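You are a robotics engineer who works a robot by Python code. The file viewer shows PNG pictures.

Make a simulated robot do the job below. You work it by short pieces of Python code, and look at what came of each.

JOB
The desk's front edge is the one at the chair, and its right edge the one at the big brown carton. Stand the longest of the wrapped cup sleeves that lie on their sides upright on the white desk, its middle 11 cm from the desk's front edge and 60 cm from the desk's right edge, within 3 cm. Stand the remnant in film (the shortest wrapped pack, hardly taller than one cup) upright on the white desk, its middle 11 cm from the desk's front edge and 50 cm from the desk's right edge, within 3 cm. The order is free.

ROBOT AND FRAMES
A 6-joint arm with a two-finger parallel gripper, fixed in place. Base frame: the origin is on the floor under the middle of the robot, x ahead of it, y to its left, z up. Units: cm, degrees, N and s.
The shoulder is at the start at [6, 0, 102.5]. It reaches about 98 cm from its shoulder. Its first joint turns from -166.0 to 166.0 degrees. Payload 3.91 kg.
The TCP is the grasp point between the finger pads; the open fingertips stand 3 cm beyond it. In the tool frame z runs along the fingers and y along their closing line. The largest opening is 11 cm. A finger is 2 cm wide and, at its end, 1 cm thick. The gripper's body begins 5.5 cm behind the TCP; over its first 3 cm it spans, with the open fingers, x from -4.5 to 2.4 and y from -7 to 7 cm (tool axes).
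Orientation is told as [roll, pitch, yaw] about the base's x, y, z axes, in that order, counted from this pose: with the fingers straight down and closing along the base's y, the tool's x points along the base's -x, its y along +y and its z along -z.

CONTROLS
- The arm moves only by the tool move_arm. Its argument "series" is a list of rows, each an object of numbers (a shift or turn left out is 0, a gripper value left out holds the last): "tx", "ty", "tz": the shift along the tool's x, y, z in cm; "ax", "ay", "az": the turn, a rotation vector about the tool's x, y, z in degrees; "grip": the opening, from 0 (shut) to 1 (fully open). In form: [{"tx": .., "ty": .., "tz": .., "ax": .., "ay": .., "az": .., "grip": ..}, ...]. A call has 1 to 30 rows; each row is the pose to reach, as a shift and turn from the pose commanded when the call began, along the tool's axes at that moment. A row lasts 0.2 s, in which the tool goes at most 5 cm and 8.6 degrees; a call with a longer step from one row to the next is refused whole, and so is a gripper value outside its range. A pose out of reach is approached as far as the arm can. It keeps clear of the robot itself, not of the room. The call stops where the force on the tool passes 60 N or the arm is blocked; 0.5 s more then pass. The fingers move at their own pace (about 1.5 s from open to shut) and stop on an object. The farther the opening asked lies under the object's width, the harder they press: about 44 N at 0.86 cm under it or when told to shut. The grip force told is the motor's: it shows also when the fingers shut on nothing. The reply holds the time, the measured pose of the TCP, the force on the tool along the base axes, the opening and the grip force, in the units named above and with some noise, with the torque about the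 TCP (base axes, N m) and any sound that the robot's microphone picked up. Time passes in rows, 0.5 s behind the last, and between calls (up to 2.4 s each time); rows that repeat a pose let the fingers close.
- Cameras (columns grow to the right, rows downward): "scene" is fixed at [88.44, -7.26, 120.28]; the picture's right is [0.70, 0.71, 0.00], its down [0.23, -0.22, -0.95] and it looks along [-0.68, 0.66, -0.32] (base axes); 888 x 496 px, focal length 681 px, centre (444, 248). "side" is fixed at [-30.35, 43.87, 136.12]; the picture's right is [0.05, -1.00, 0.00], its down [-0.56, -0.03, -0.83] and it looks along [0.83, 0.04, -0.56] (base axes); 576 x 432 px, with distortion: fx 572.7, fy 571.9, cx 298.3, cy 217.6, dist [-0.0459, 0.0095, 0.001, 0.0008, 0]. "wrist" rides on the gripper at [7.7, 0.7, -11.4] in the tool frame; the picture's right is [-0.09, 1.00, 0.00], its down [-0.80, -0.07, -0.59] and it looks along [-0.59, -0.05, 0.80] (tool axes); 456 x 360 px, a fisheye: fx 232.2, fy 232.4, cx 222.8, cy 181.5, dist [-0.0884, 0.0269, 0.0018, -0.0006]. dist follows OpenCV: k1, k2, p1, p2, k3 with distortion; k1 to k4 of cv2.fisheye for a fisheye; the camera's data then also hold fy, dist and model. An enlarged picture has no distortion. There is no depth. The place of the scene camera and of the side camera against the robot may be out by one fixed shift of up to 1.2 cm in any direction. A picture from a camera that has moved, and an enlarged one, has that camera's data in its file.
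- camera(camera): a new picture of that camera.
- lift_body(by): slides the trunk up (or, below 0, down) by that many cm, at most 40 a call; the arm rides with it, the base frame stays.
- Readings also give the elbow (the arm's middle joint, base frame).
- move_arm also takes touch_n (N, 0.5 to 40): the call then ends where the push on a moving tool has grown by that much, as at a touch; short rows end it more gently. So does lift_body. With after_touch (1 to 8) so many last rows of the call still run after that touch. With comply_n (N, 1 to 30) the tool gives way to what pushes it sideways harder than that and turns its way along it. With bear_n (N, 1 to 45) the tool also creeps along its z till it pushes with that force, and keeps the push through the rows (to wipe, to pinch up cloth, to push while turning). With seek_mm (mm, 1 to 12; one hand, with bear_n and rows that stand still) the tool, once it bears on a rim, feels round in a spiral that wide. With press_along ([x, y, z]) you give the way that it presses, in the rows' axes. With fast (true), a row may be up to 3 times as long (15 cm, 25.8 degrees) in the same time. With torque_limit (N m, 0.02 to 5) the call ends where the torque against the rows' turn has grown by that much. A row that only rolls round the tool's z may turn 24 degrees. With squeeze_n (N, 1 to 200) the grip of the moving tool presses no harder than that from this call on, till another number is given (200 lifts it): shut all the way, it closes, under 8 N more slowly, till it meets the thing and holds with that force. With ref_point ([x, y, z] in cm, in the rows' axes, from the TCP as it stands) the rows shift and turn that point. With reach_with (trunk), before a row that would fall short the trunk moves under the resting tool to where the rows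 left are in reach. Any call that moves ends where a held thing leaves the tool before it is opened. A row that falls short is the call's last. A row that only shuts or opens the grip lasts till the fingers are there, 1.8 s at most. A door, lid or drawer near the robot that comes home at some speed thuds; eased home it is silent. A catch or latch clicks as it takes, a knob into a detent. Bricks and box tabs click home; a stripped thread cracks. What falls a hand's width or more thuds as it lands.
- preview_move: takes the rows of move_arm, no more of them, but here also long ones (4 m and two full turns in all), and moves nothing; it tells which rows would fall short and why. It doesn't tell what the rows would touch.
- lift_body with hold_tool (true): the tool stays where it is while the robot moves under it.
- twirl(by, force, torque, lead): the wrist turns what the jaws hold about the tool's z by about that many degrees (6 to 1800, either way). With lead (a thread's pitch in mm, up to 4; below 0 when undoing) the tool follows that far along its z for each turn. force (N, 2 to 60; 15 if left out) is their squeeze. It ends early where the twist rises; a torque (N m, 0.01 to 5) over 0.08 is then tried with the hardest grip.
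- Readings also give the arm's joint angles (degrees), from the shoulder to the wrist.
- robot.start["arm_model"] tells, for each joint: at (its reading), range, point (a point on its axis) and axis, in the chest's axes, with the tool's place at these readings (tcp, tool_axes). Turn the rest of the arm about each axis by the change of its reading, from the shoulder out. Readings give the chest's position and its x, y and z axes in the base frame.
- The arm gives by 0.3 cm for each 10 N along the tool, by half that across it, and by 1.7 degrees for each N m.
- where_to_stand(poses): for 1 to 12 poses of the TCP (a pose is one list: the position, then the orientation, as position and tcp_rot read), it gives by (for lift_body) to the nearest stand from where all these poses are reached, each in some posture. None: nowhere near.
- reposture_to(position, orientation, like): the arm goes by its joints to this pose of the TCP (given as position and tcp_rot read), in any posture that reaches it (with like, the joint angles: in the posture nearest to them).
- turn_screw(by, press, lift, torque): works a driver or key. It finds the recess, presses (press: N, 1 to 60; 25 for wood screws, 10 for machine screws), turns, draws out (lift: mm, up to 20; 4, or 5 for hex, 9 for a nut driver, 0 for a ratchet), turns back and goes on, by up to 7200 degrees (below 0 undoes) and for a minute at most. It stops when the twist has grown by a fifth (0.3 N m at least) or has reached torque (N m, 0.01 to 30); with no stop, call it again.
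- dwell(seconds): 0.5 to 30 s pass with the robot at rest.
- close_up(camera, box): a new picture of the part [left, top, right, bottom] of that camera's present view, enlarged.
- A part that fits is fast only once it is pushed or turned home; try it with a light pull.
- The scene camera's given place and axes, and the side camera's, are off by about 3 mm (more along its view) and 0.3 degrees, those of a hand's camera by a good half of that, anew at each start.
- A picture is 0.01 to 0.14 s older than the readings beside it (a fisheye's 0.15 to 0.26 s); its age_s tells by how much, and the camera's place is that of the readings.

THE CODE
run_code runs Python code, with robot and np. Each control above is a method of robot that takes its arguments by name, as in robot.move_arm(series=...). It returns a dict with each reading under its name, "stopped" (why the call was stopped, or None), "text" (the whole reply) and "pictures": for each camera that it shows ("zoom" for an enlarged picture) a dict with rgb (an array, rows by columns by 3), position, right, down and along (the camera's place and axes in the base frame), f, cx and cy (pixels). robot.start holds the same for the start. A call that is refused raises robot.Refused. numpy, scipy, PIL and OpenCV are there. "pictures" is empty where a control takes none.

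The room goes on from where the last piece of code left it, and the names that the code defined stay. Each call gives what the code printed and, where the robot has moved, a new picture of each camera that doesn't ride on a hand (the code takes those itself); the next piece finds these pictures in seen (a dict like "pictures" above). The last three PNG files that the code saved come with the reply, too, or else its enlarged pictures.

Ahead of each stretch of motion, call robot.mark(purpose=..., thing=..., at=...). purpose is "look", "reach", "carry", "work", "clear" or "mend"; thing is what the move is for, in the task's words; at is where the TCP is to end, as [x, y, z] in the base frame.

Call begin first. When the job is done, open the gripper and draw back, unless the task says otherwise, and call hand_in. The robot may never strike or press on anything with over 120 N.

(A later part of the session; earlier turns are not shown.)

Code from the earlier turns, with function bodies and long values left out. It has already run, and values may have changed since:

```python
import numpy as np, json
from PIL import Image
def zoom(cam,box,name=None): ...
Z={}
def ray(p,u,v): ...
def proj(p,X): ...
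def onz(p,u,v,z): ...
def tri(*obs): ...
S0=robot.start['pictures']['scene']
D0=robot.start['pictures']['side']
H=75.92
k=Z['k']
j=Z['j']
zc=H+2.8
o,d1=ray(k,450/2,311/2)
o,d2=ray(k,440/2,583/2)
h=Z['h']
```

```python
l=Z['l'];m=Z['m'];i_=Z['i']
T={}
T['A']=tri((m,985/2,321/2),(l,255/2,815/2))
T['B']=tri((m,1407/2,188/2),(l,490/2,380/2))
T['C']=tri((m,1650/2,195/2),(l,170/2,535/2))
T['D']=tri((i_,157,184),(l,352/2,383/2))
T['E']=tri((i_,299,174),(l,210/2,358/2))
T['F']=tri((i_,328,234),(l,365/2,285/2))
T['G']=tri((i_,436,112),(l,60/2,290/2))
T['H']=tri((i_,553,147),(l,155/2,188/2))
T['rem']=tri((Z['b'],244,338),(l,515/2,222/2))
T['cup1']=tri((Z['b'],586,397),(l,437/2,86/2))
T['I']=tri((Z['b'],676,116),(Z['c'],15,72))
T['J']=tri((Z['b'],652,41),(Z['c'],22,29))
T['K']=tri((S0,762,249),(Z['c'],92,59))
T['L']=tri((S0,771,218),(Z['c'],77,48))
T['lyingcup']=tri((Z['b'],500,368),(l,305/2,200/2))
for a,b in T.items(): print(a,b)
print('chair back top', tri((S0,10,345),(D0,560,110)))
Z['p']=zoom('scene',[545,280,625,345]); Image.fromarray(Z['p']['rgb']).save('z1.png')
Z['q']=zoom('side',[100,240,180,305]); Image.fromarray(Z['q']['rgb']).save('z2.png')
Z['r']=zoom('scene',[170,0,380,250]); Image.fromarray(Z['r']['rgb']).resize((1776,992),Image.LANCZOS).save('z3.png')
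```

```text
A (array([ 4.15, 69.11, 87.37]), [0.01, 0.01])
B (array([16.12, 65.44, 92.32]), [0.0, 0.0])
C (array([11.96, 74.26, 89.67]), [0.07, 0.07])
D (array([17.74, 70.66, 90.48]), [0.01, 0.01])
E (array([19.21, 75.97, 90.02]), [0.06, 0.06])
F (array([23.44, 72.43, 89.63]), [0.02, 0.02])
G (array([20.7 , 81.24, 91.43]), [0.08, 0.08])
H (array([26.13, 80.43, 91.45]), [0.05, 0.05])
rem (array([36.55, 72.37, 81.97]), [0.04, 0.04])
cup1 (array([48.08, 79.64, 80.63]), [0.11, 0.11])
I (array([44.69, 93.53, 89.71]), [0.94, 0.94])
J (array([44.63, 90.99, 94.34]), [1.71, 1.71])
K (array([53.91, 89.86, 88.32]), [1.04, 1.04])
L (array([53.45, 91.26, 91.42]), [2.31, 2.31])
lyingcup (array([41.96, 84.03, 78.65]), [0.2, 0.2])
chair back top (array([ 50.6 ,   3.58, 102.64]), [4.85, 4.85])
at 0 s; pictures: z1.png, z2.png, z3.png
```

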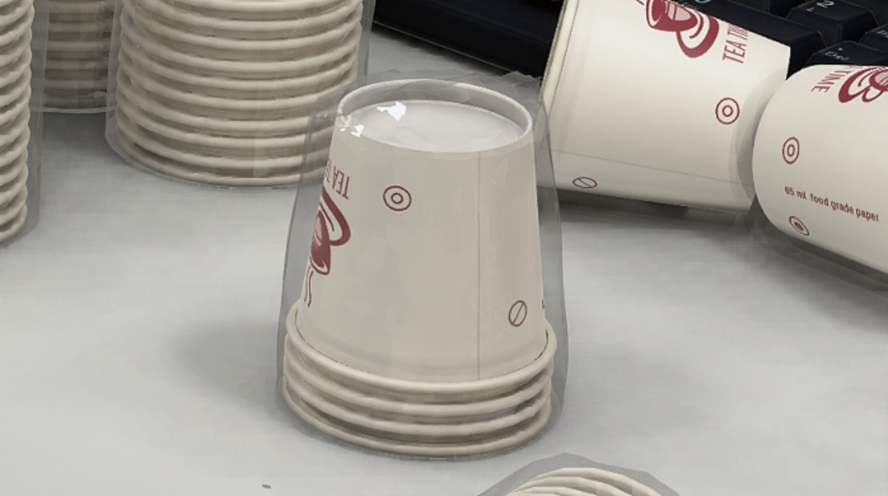

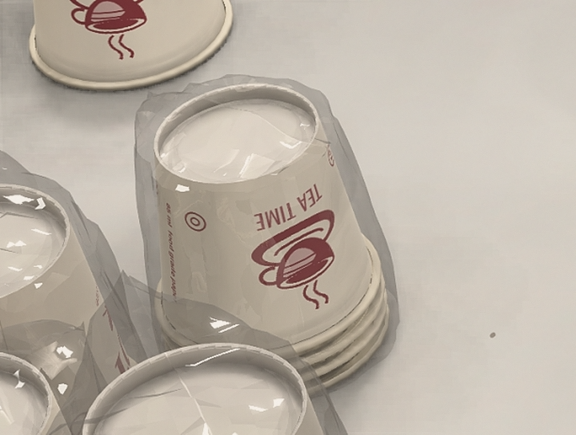

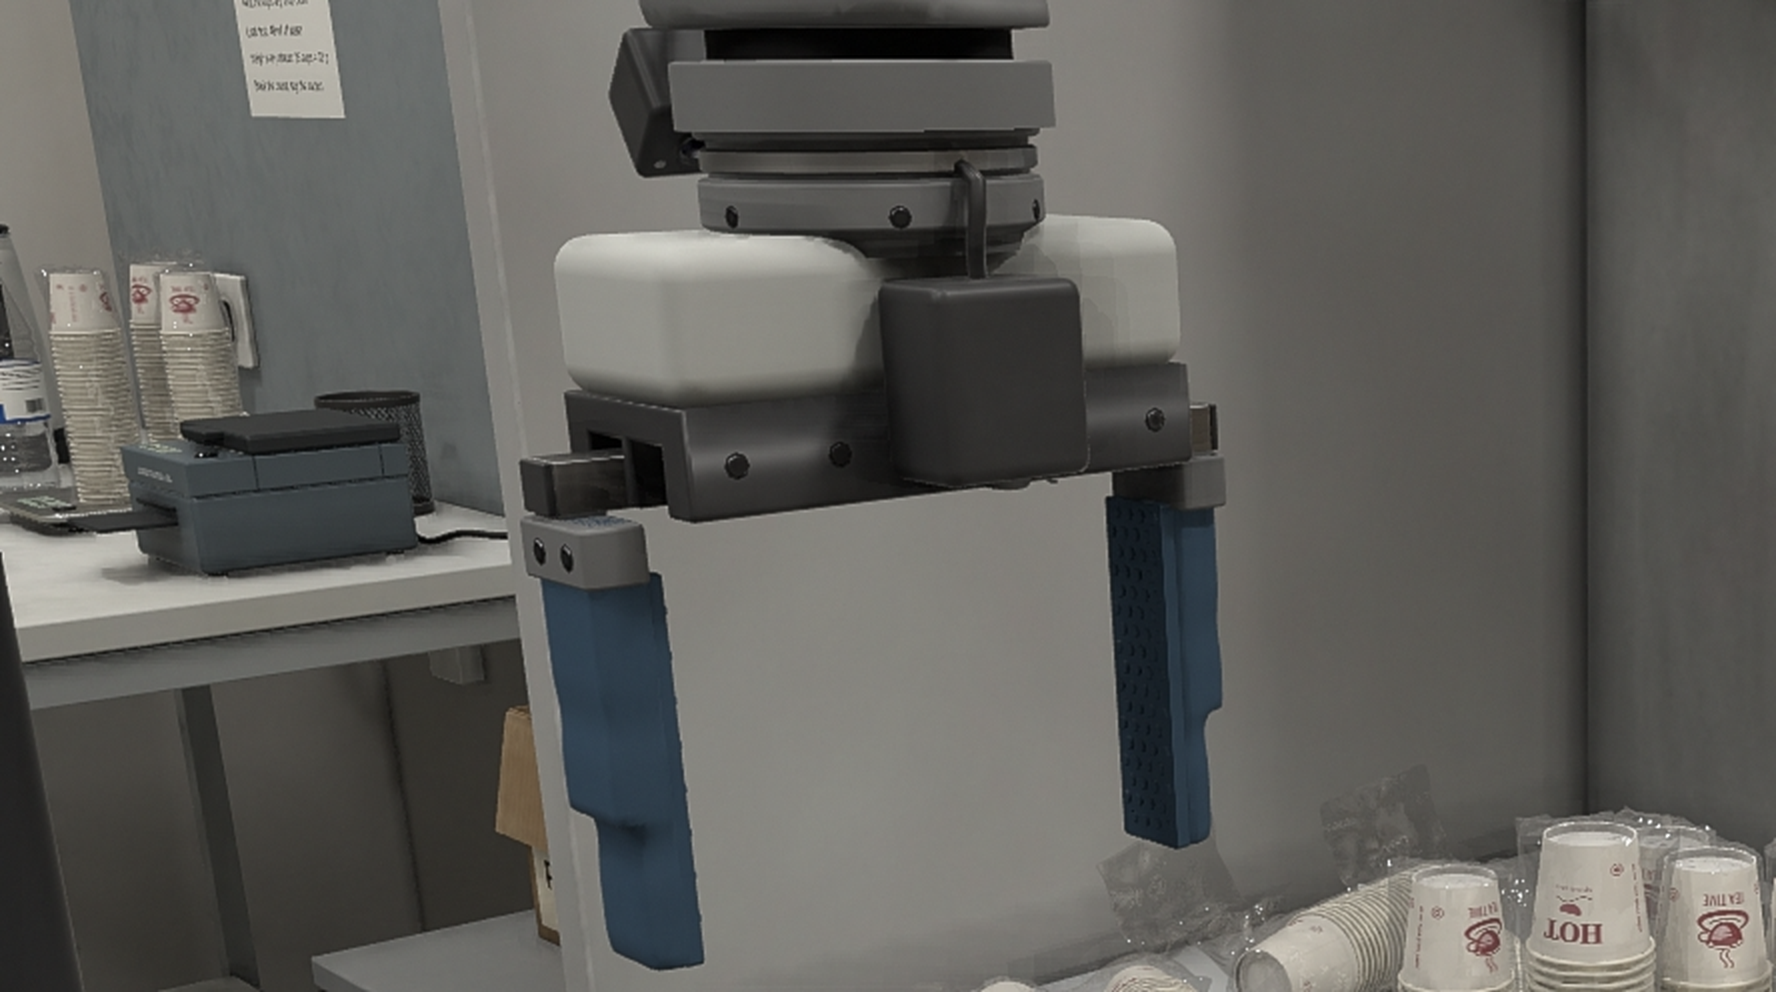

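```python
from PIL import ImageDraw
P0=np.array([41.11,20.98,106.54])
pts=[P0+np.array([sx,sy*w,-3]) for sy in(1,-1) for w in (5.5,6.5) for sx in (-1,1)]
Z['s']=zoom('side',[430,40,576,140])
def over(p,pts,name,sc=2,col=(255,0,0)):
    im=Image.fromarray(p['rgb']); im=im.resize((im.width*sc,im.height*sc),Image.LANCZOS); d=ImageDraw.Draw(im)
    for u,v in proj(p,pts): 
        u=(u+.5)*sc;v=(v+.5)*sc; d.ellipse([u-2,v-2,u+2,v+2],fill=col)
    im.save(name)
over(Z['r'],pts,'z1.png');over(Z['s'],pts,'z2.png')
print(np.array(pts));print(proj(Z['r'],pts)*2);print(proj(Z['s'],pts)*2)
```

```text
[[ 40.11  26.48 103.54]
 [ 42.11  26.48 103.54]
 [ 40.11  27.48 103.54]
 [ 42.11  27.48 103.54]
 [ 40.11  15.48 103.54]
 [ 42.11  15.48 103.54]
 [ 40.11  14.48 103.54]
 [ 42.11  14.48 103.54]]
[[1121.55  872.15]
 [1175.63  890.25]
 [1157.88  863.57]
 [1212.18  881.27]
 [ 661.91  980.76]
 [ 711.6  1004.24]
 [ 613.77  992.13]
 [ 662.84 1016.22]]
[[190.5  721.89]
 [170.23 673.  ]
 [131.77 720.69]
 [112.77 671.85]
 [840.53 735.22]
 [806.21 685.77]
 [900.   736.43]
 [864.39 686.93]]
at 0 s; pictures: z1.png, z2.png
```

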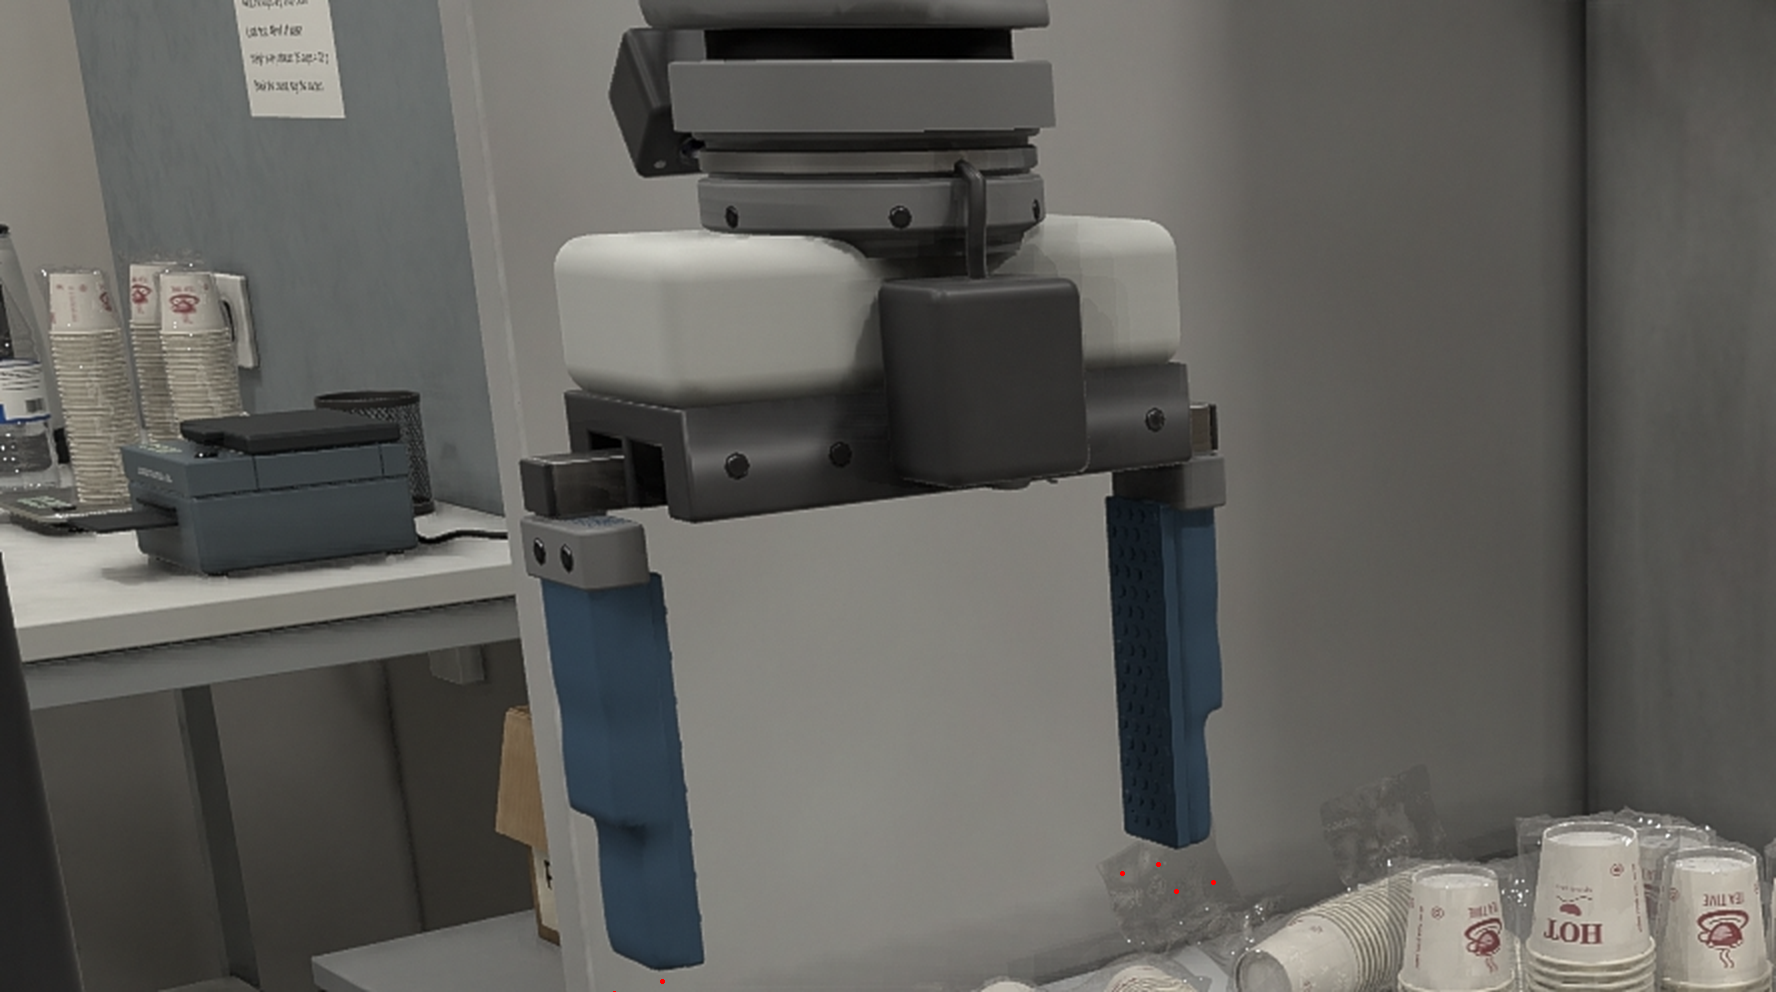

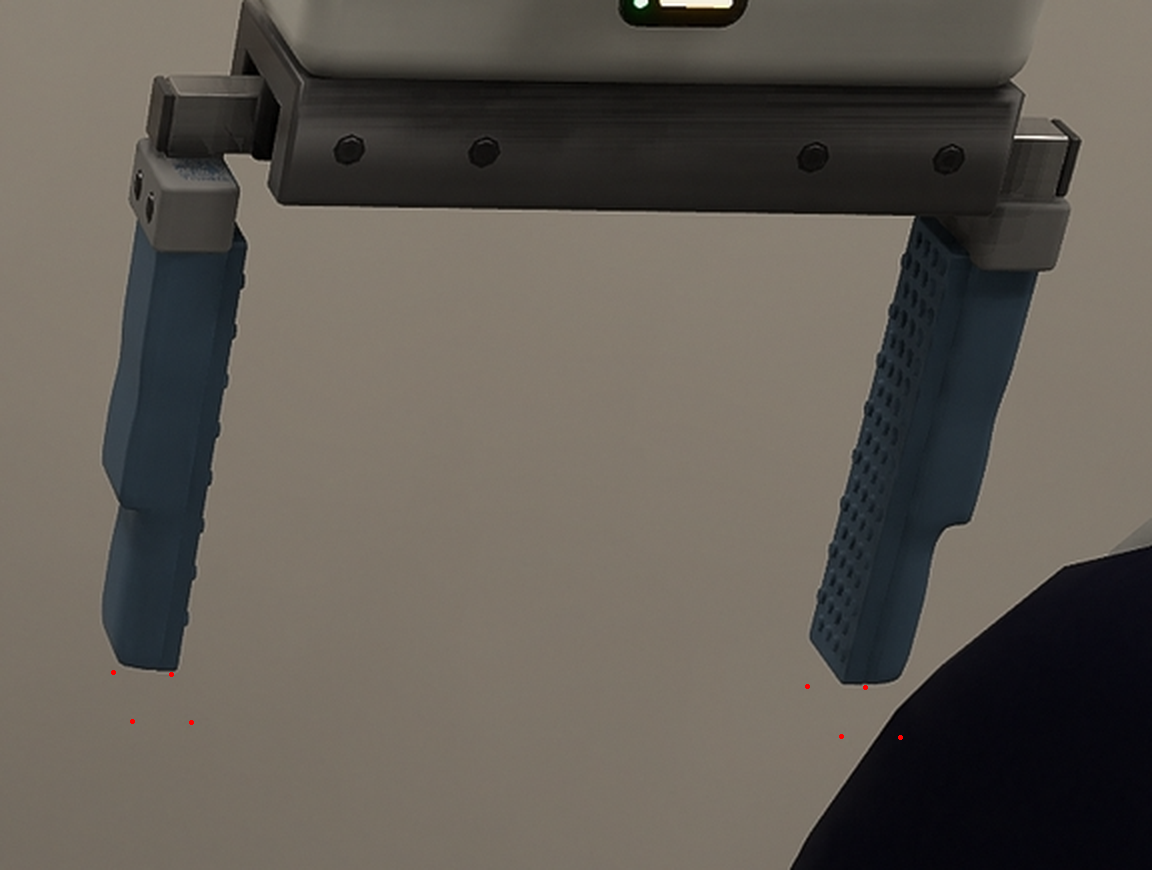

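```python
from scipy.optimize import least_squares
from scipy.spatial.transform import Rotation as Rot, Slerp
obs=[(Z['r'],0,(1124,833)),(Z['r'],1,(1178,849)),(Z['r'],5,(704,964)),(Z['s'],0,(178,671)),(Z['s'],4,(843,684)),(Z['s'],5,(810,637))]
def res(s): return np.concatenate([(proj(p,pts[i]+s)[0]+.5)*2-np.array(uv) for p,i,uv in obs])
r=least_squares(res,np.zeros(3)); print(r.x,r.fun)
SH=r.x
# desk edge by wrist camera
for z in (75,75.9):
    print(z,[onz(Z['f'],u,v,z) for u,v in [(251,10),(209,182),(168,345)]],[onz(Z['f'],u,v,z) for u,v in [(218,422),(315,418)]])
am=robot.start['arm_model']
def fk(q,chest=102.56,links=False):
    R=np.eye(3);t=np.zeros(3);L=[]
    for i in range(7):
        if i==2: continue
        ax=np.array(am['axis'][i]);p=np.array(am['point'][i])
        L.append(R@p+t+[0,0,chest])
        Ri=Rot.from_rotvec(ax/np.linalg.norm(ax)*np.radians(q[i]-am['at'][i])).as_matrix()
        t=R@(p-Ri@p)+t;R=R@Ri
    P=R@np.array(am['tcp'])+t+[0,0,chest-0.15];M=R@np.array(am['tool_axes']).T
    return (P,M,L) if links else (P,M)
def ik(P,M,q0,chest=102.56):
    idx=[0,1,3,4,5,6]
    def f(x):
        q=np.zeros(7);q[idx]=x;p,m=fk(q,chest)
        return np.r_[p-P,Rot.from_matrix(m@M.T).as_rotvec()*30]
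    r=least_squares(f,np.array(q0)[idx]);q=np.zeros(7);q[idx]=r.x
    return q,np.linalg.norm(r.fun)
RD=np.diag([-1.,1,-1])
def rot2M(rpy): return Rot.from_euler('xyz',rpy,degrees=True).as_matrix()@RD
def M2rot(M): return Rot.from_matrix(M@RD.T).as_euler('xyz',degrees=True)
def Mof(az,tilt,flip=False):
    # tool points to azimuth az, tilted from straight down by tilt; camera underneath/behind, or on top if flip
    M=Rot.from_euler('z',az,degrees=True).as_matrix()@Rot.from_euler('y',-tilt,degrees=True).as_matrix()@RD
    return M@np.diag([-1.,-1,1]) if flip else M
def interp(W,n=12):
    out=[]
    for (p0,m0),(p1,m1) in zip(W[:-1],W[1:]):
        sl=Slerp([0,1],Rot.from_matrix([m0,m1]))
        for t in np.linspace(0,1,n+1)[1:]: out.append((np.array(p0)*(1-t)+np.array(p1)*t,sl(t).as_matrix()))
    return out
q0=np.array(am['at'])
for fl in (False,True):
  for az in (135,90,45,180):
    th=35
    W=[(P0,RD),([46.3,52,90],Mof(90,th,fl)),([46.3,54,79],Mof(90,th,fl)),([46.3,54,88],Mof(90,th,fl)),([28,54,90],Mof(az,90-th,not fl)),([27,55,85],Mof(az,90-th,not fl))]
    q=q0;Q=[]
    for P,M in interp(W):
        q,e=ik(P,M,q);Q.append(q)
    Q=np.array(Q);print(fl,az,'grasp',Q[23],'end',Q[-1],'min',Q.min(0)[4:],'max',Q.max(0)[4:],'step',abs(np.diff(Q,axis=0)).max())
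```

```text
[-0.02  0.17  0.92] [ 2.12 -1.01  2.44  0.19 11.5  -6.42 11.94  3.04  1.53  3.17 -0.09  1.44]
75 [array([12.65, 44.55, 75.  ]), array([26.36, 44.68, 75.  ]), array([54.75, 44.65, 75.  ])] [array([85.93, 68.91, 75.  ]), array([ 86.67, 101.35,  75.  ])]
75.9 [array([13.09, 44.07, 75.9 ]), array([26.51, 44.2 , 75.9 ]), array([54.31, 44.17, 75.9 ])] [array([84.84, 67.92, 75.9 ]), array([85.55, 99.68, 75.9 ])]
False 135 grasp [ -46.34   52.36    0.     92.45   71.45   24.69 -107.75] end [-52.67  47.56   0.   101.68  76.22  56.71  37.31] min [   1.05   24.69 -107.75] max [76.22 58.78 42.44] step 19.906861721480865
False 90 grasp [ -46.34   52.36    0.     92.45   71.45   24.69 -107.75] end [-61.19  39.78   0.   122.08 141.91  39.78  13.55] min [   1.05   24.69 -107.75] max [141.91  55.31  25.31] step 13.913406439816185
False 45 grasp [ -46.34   52.36    0.     92.45   71.45   24.69 -107.75] end [ -78.03   40.08    0.    121.23 -136.26   40.24  -15.69] min [-136.26    9.73 -107.75] max [71.45 55.31 25.31] step 35.410742189195226
False 180 grasp [ -46.34   52.36    0.     92.45   71.45   24.69 -107.75] end [-55.5   60.67   0.    71.35  42.51  87.75  37.78] min [   1.05   24.69 -107.75] max [71.45 90.98 39.47] step 22.299777943222168
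True 135 grasp [-46.34  52.36   0.    92.45  71.46  24.69  72.24] end [-52.67  47.56   0.   101.68  76.22  56.71 217.31] min [ 3.7  24.69 37.36] max [ 76.22  59.43 222.44] step 19.90762676255055
True 90 grasp [-46.34  52.36   0.    92.45  71.46  24.69  72.24] end [-61.19  39.78   0.   122.08 141.91  39.78 193.56] min [ 3.7  24.69 37.36] max [141.91  59.43 200.62] step 13.772699178532505
True 45 grasp [-46.34  52.36   0.    92.45  71.46  24.69  72.24] end [ -78.03   40.07    0.    121.23 -136.26   40.24  164.31] min [-136.26    9.73   37.36] max [ 71.46  59.43 167.49] step 35.41146666730187
True 180 grasp [-46.34  52.36   0.    92.45  71.46  24.69  72.24] end [-55.5   60.67   0.    71.35  42.51  87.74 217.78] min [ 3.7  24.69 37.36] max [ 71.46  90.98 219.47] step 22.30098879426626
at 0 s; pictures: none, as the robot has not moved
```

```python
ST={'P':P0.copy(),'M':RD.copy(),'g':1.0,'q':q0.copy()}
def ease(t): return t*t*(3-2*t)
def rows_of(poses,grips=None):
    rows=[]
    for i,(P,M) in enumerate(poses):
        d=ST['M'].T@(np.array(P)-ST['P']); a=np.degrees(Rot.from_matrix(ST['M'].T@M).as_rotvec())
        r=dict(zip(['tx','ty','tz','ax','ay','az'],[round(float(v),3) for v in np.r_[d,a]]))
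        if grips is not None: r['grip']=round(float(grips[i]),3)
        rows.append(r)
    return rows
def check(poses):
    q=ST['q'];Q=[q];pp=[(ST['P'],ST['M'])]+list(poses)
    for P,M in poses: q,e=ik(P,M,q);Q.append(q)
    Q=np.array(Q)
    print('max step cm',max(np.linalg.norm(np.array(a[0])-b[0]) for a,b in zip(pp[:-1],pp[1:])).round(2),'deg',np.round(max(np.degrees(Rot.from_matrix(a[1].T@b[1]).magnitude()) for a,b in zip(pp[:-1],pp[1:])),2))
    print('q min',Q.min(0),'max',Q.max(0),'dq',abs(np.diff(Q,axis=0)).max(0))
def go(poses,grips=None,**kw):
    r=robot.move_arm(series=rows_of(poses,grips),**kw)
    if r['stopped']: ST['P']=np.array(r['position']);ST['M']=rot2M(r['tcp_rot'])
    else: ST['P']=np.array(poses[-1][0],float);ST['M']=poses[-1][1]
    if grips is not None: ST['g']=grips[-1]
    ST['q']=np.array(r['joint angles']);ST['r']=r
    print(r['text']); return r
def line(P,M,n,e=ease):
    sl=Slerp([0,1],Rot.from_matrix([ST['M'],M]))
    return [(ST['P']+(np.array(P)-ST['P'])*e(t),sl(e(t)).as_matrix()) for t in np.linspace(0,1,n+1)[1:]]
HD=75.0
REM=np.array([36.55,72.37,0])-SH*[1,1.5,0]
Mr=Mof(90,20)
zt=Mr[:,2]
Gr=np.array([REM[0],REM[1],HD+2.0])-zt*((3.76-2.0)/np.cos(np.radians(20)))
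pre=Gr-zt*23
print(Gr,pre)
poses=line(pre,Mr,19);check(poses)
gr=[1-0.25*ease(t) for t in np.linspace(0,1,20)[1:]]
pv=robot.preview_move(series=rows_of(poses,gr));print(pv['text'])
```

```text
[36.57 71.47 78.76] [ 36.57  63.61 100.37]
max step cm 3.42 deg 7.23
q min [-61.62   4.49   0.    72.49   0.    47.19 -34.84] max [-30.9   40.3    0.   115.04  12.24  60.47  30.9 ] dq [2.78 3.04 0.   4.04 1.21 1.64 5.71]
every row is in reach
at 0 s; pictures: scene, side
```

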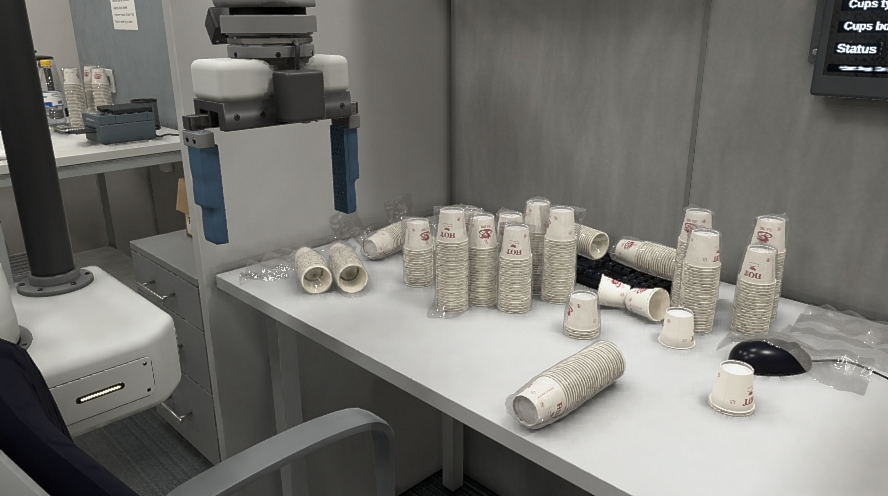

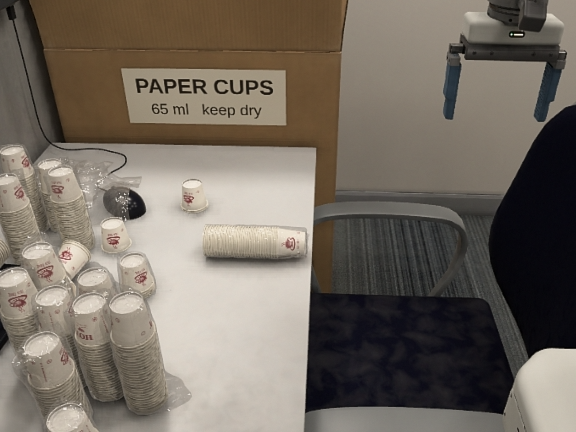

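```python
robot.mark(purpose='reach',thing='remnant in film',at=[round(float(v),1) for v in Gr])
r=go(poses,gr)
W1=robot.camera(camera='wrist')['pictures']['wrist']
print({a:(b if a!='rgb' else b.shape) for a,b in W1.items()})
Image.fromarray(W1['rgb']).resize((1368,1080),Image.LANCZOS).save('w.png')
```

```text
time_s: 4.5
position: [36.58, 63.68, 100.47]
tcp_rot: [0.0, -20.0, 90.0]
force: [-1.2, 0.2, -0.2]
torque: [0.01, -0.01, -0.03]
finger_gap: 8.27
grip_force: 0.1
joint angles: [-61.7, 40.4, 0.0, 72.3, 12.2, 50.2, -34.7]
elbow: [19.86, 25.34, 130.65]
joints allow a turn about the tool's z of: [200.0, -130.0]
trunk travel left (down, up): [-45.0, 16.0]
chest position: [0.04, 0.01, 102.56]
chest axes: [[1.0, 0.0, -0.0001], [0.0, 1.0, 0.0], [0.0001, 0.0, 1.0]]
{'position': array([ 35.88,  52.42, 108.66]), 'right': array([-1.  ,  0.08,  0.03]), 'down': array([0.07, 0.55, 0.83]), 'along': array([ 0.05,  0.83, -0.55]), 'f': 232.2, 'cx': 222.8, 'cy': 181.5, 'fy': 232.4, 'dist': array([-0.09,  0.03,  0.  , -0.  ]), 'model': 'fisheye', 'age_s': 0.233, 'rgb': (360, 456, 3)}
at 4 s; pictures: scene, side, w.png
```

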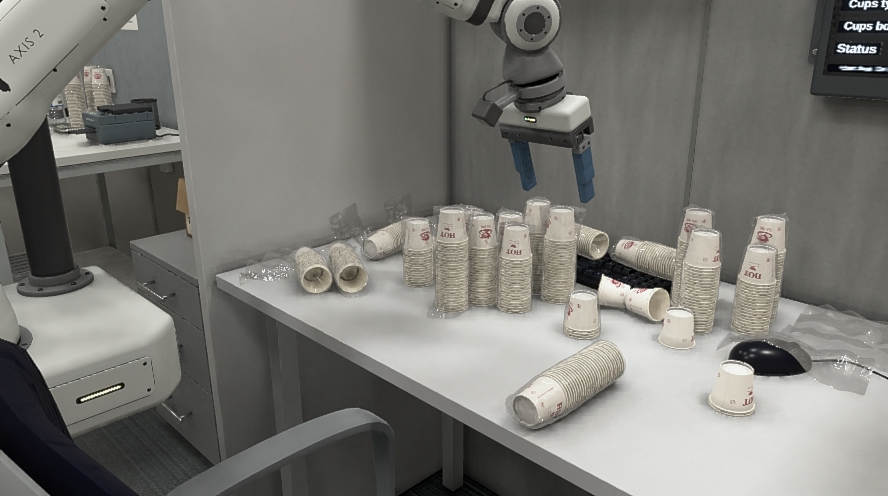

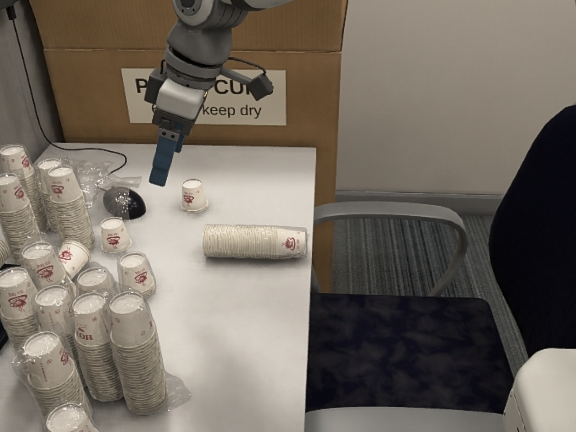

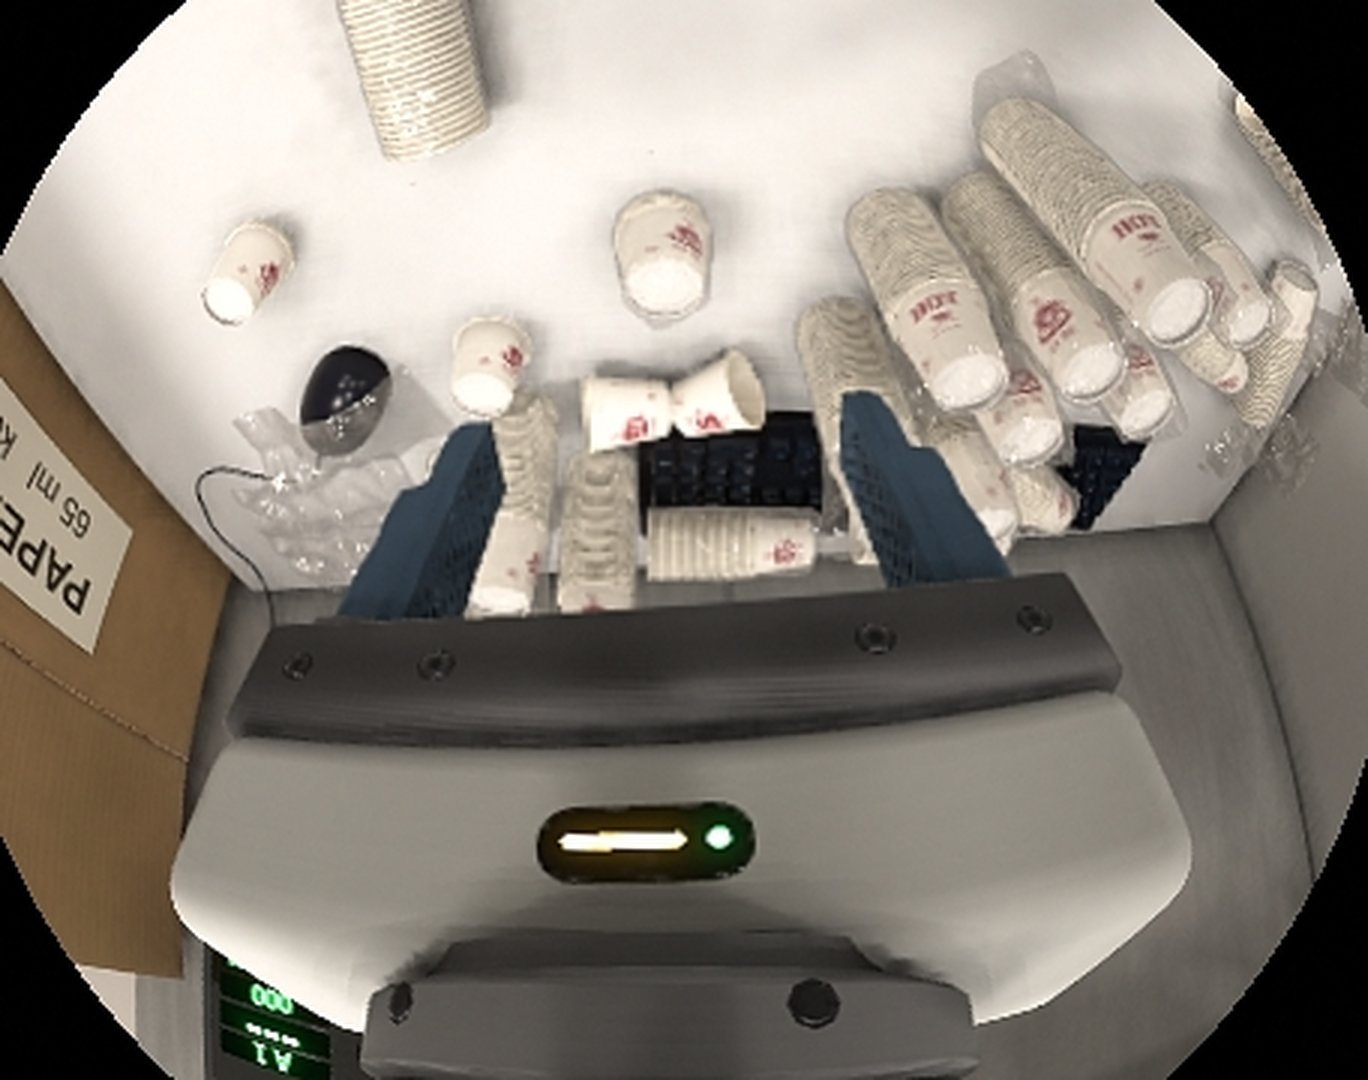

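```python
Z['w1']=zoom('wrist',[360,60,456,170]); Image.fromarray(Z['w1']['rgb']).resize((1368,1368),Image.LANCZOS).save('z1.png')
Z['w2']=zoom('wrist',[200,110,380,220]); Image.fromarray(Z['w2']['rgb']).resize((1368,1368),Image.LANCZOS).save('z2.png')
Z['w3']=zoom('wrist',[110,0,260,120]); Image.fromarray(Z['w3']['rgb']).resize((1368,1368),Image.LANCZOS).save('z3.png')
for k in ('w1','w2','w3'): print({a:(b if a!='rgb' else b.shape) for a,b in Z[k].items()})
```

```text
{'position': array([ 35.88,  52.42, 108.66]), 'right': array([-1.  ,  0.08,  0.03]), 'down': array([0.07, 0.55, 0.83]), 'along': array([ 0.05,  0.83, -0.55]), 'f': 218.6, 'cx': -12.9, 'cy': 468.5, 'age_s': 0.233, 'rgb': (456, 456, 3)}
{'position': array([ 35.88,  52.42, 108.66]), 'right': array([-1.  ,  0.08,  0.03]), 'down': array([0.07, 0.55, 0.83]), 'along': array([ 0.05,  0.83, -0.55]), 'f': 456.4, 'cx': 46.9, 'cy': 272.5, 'age_s': 0.233, 'rgb': (456, 456, 3)}
{'position': array([ 35.88,  52.42, 108.66]), 'right': array([-1.  ,  0.08,  0.03]), 'down': array([0.07, 0.55, 0.83]), 'along': array([ 0.05,  0.83, -0.55]), 'f': 453.2, 'cx': 354.5, 'cy': 575.6, 'age_s': 0.233, 'rgb': (456, 456, 3)}
at 4 s; pictures: z1.png, z2.png, z3.png
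```

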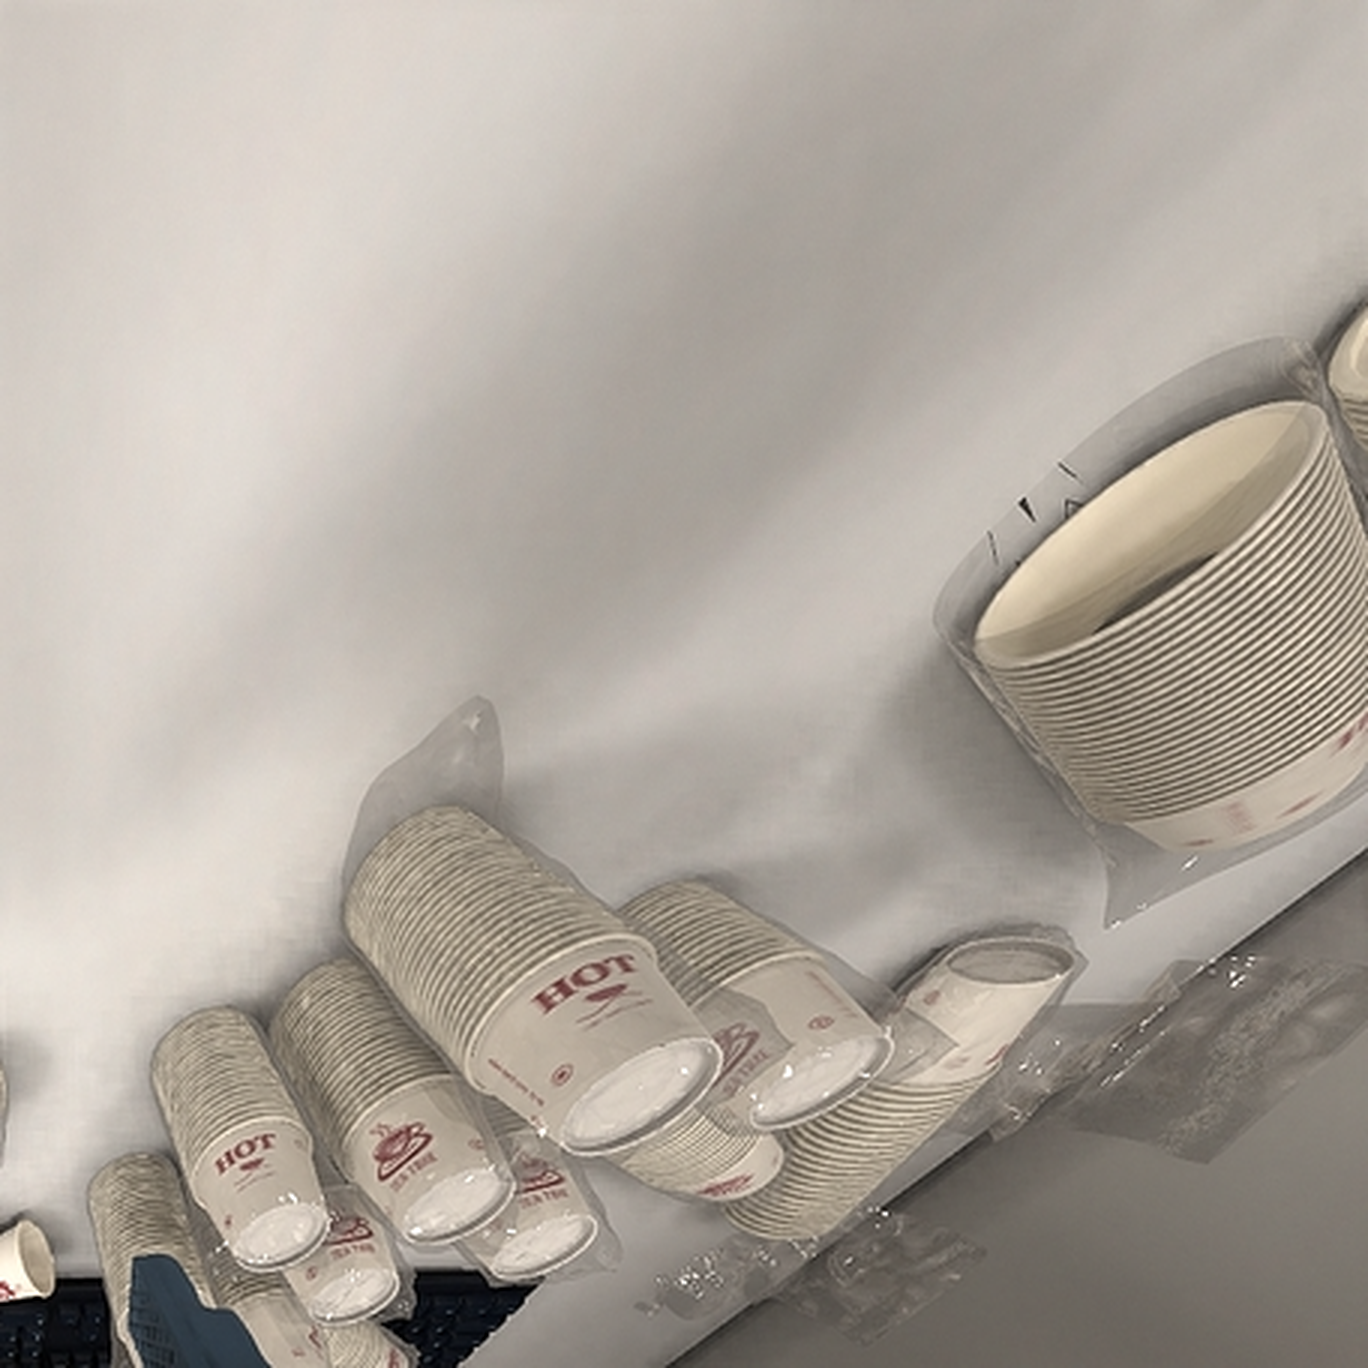

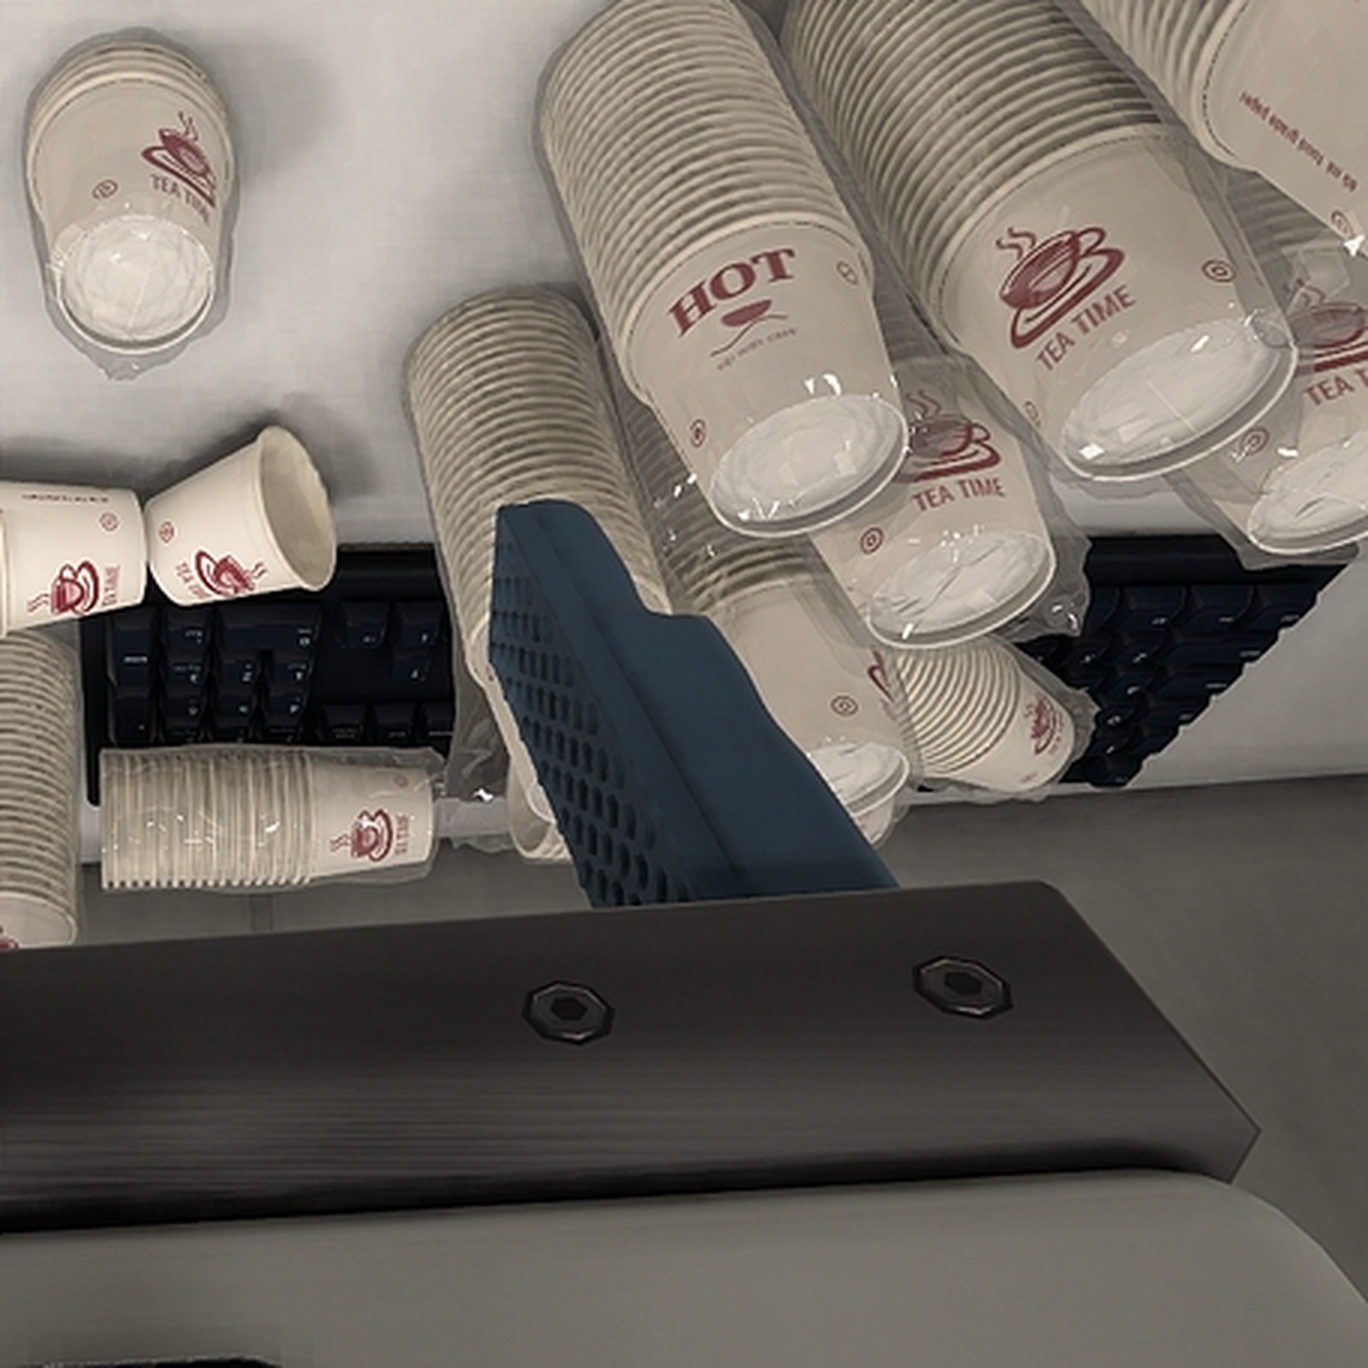

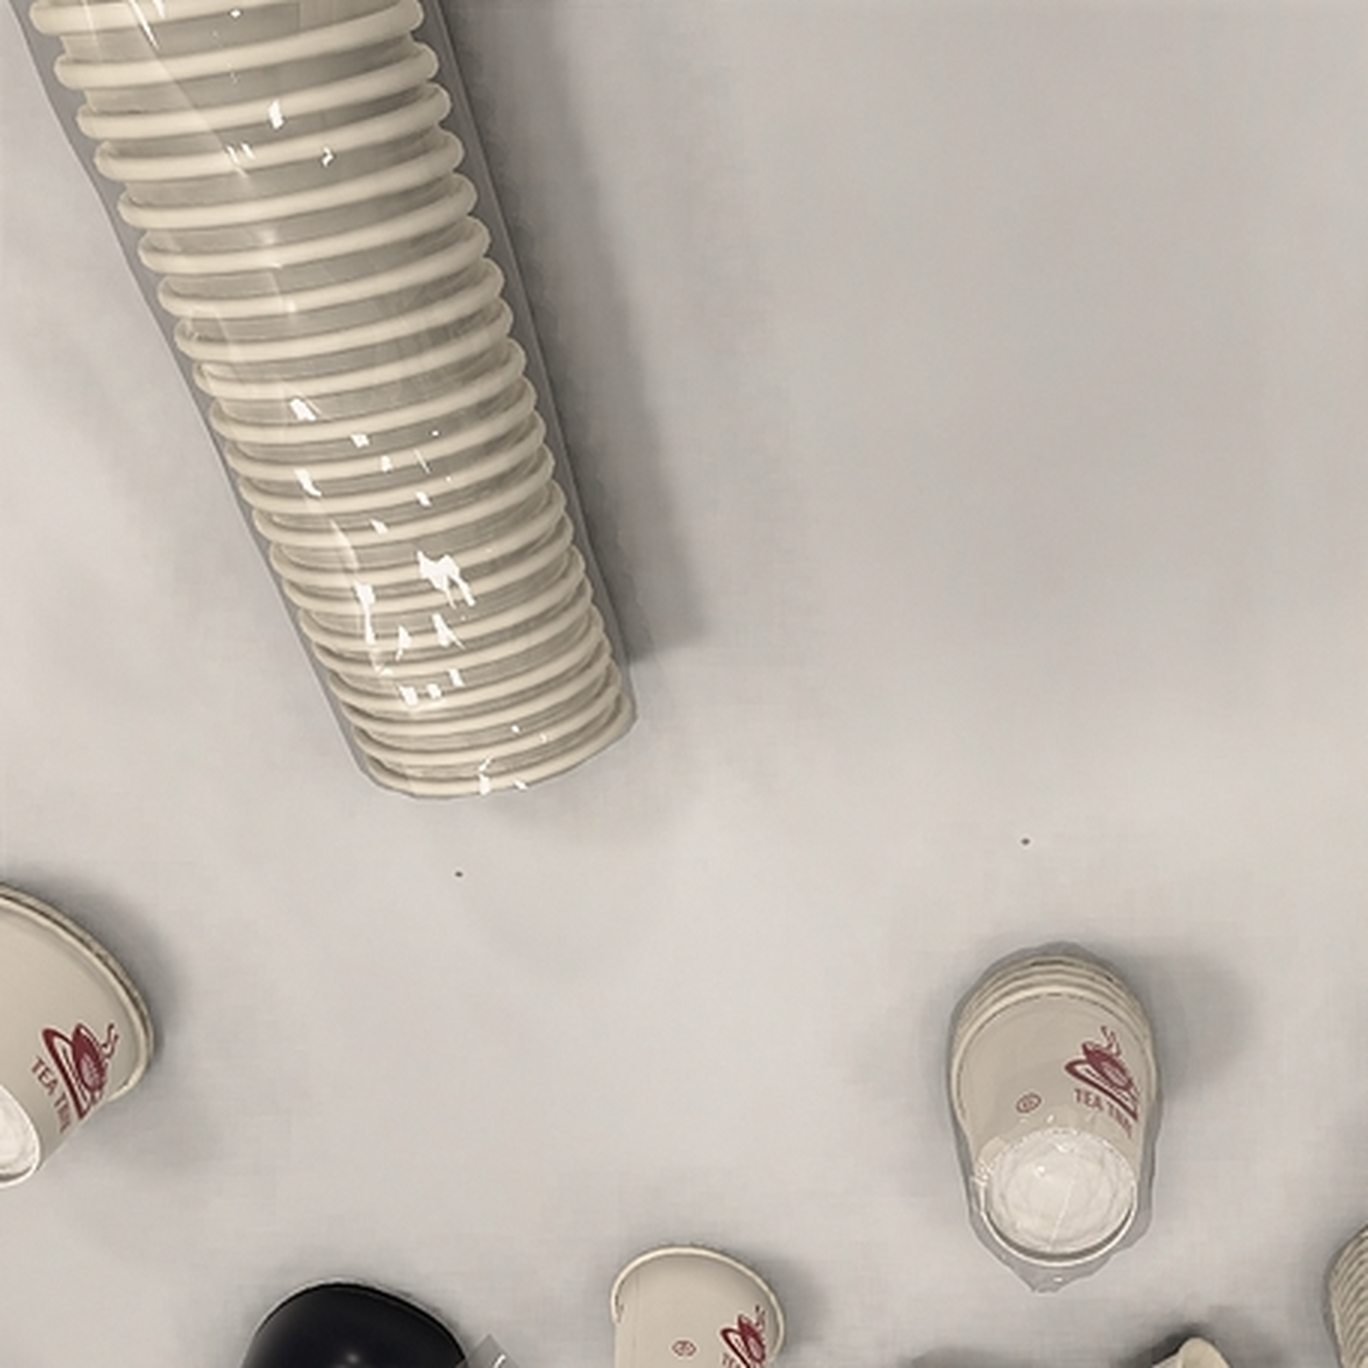

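```python
def corr(p):
    q=dict(p); q['position']=np.array(p['position'])-SH; return q
w1,w2,w3=Z['w1'],Z['w2'],Z['w3']
def P3(u,v): return (u+.5)/3-.5,(v+.5)/3-.5
print('specks',tri((corr(Z['e']),389,98),(corr(Z['d']),194,355),(w3,*P3(1025,841))),onz(w3,*P3(1025,841),75))
print('specks',tri((corr(Z['e']),713,235),(corr(Z['d']),243,239),(w3,*P3(459,874))),onz(w3,*P3(459,874),75))
print('rem',tri((corr(Z['p']),435,116),(corr(Z['q']),236,133),(w3,*P3(1059,1196))),onz(w3,*P3(1059,1196),81.05))
print('K2 closed',tri((corr(Z['n']),490/2,405/2),(w2,*P3(432,810))))
for z in (79.5,80.3,81):
    print(z,'K2',onz(w2,*P3(432,810),z),onz(w2,*P3(102,820),z))
    print(z,'K1 open',onz(corr(Z['o']),1372/2,625/2,z),onz(w2,*P3(545,800),z),'other closed',onz(w2,*P3(1045,745),z))
print('L3',onz(w1,*P3(1010,960),77.7),onz(w1,*P3(770,1200),77.7))
print('L7',onz(w1,*P3(735,1165),77.7),onz(w1,*P3(660,1100),77.7))
Z['w4']=zoom('wrist',[310,140,370,190]); Image.fromarray(Z['w4']['rgb']).resize((1368,1368),Image.LANCZOS).save('z1.png')
Z['w5']=zoom('wrist',[385,95,435,145]); Image.fromarray(Z['w5']['rgb']).resize((1368,1368),Image.LANCZOS).save('z2.png')
Z['t']=zoom('scene',[455,195,555,275]); Image.fromarray(Z['t']['rgb']).resize((1776,992),Image.LANCZOS).save('z3.png')
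```

```text
specks (array([36.86, 67.07, 75.  ]), [0.11, 0.15, 0.21]) [36.99 66.9  75.  ]
specks (array([49.8 , 66.5 , 74.99]), [0.1, 0.14, 0.17]) [49.87 66.35 75.  ]
rem (array([36.69, 72.15, 80.98]), [0.17, 0.17, 0.27]) [36.81 71.81 81.05]
K2 closed (array([27.74, 96.49, 80.18]), [0.23, 0.23])
79.5 K2 [27.48 97.16 79.5 ] [40.2  96.24 79.5 ]
79.5 K1 open [22.32 98.13 79.5 ] [23.19 97.01 79.5 ] other closed [ 5.19 95.67 79.5 ]
80.3 K2 [27.71 95.94 80.3 ] [40.08 95.04 80.3 ]
80.3 K1 open [23.65 96.01 80.3 ] [23.54 95.79 80.3 ] other closed [ 6.04 94.48 80.3 ]
81 K2 [27.91 94.86 81.  ] [39.97 93.99 81.  ]
81 K1 open [24.81 94.16 81.  ] [23.84 94.72 81.  ] other closed [ 6.77 93.44 81.  ]
L3 [-9.89 69.46 77.7 ] [-11.67  82.67  77.7 ]
L7 [-7.16 79.72 77.7 ] [ 0.54 74.97 77.7 ]
at 4 s; pictures: z1.png, z2.png, z3.png
```

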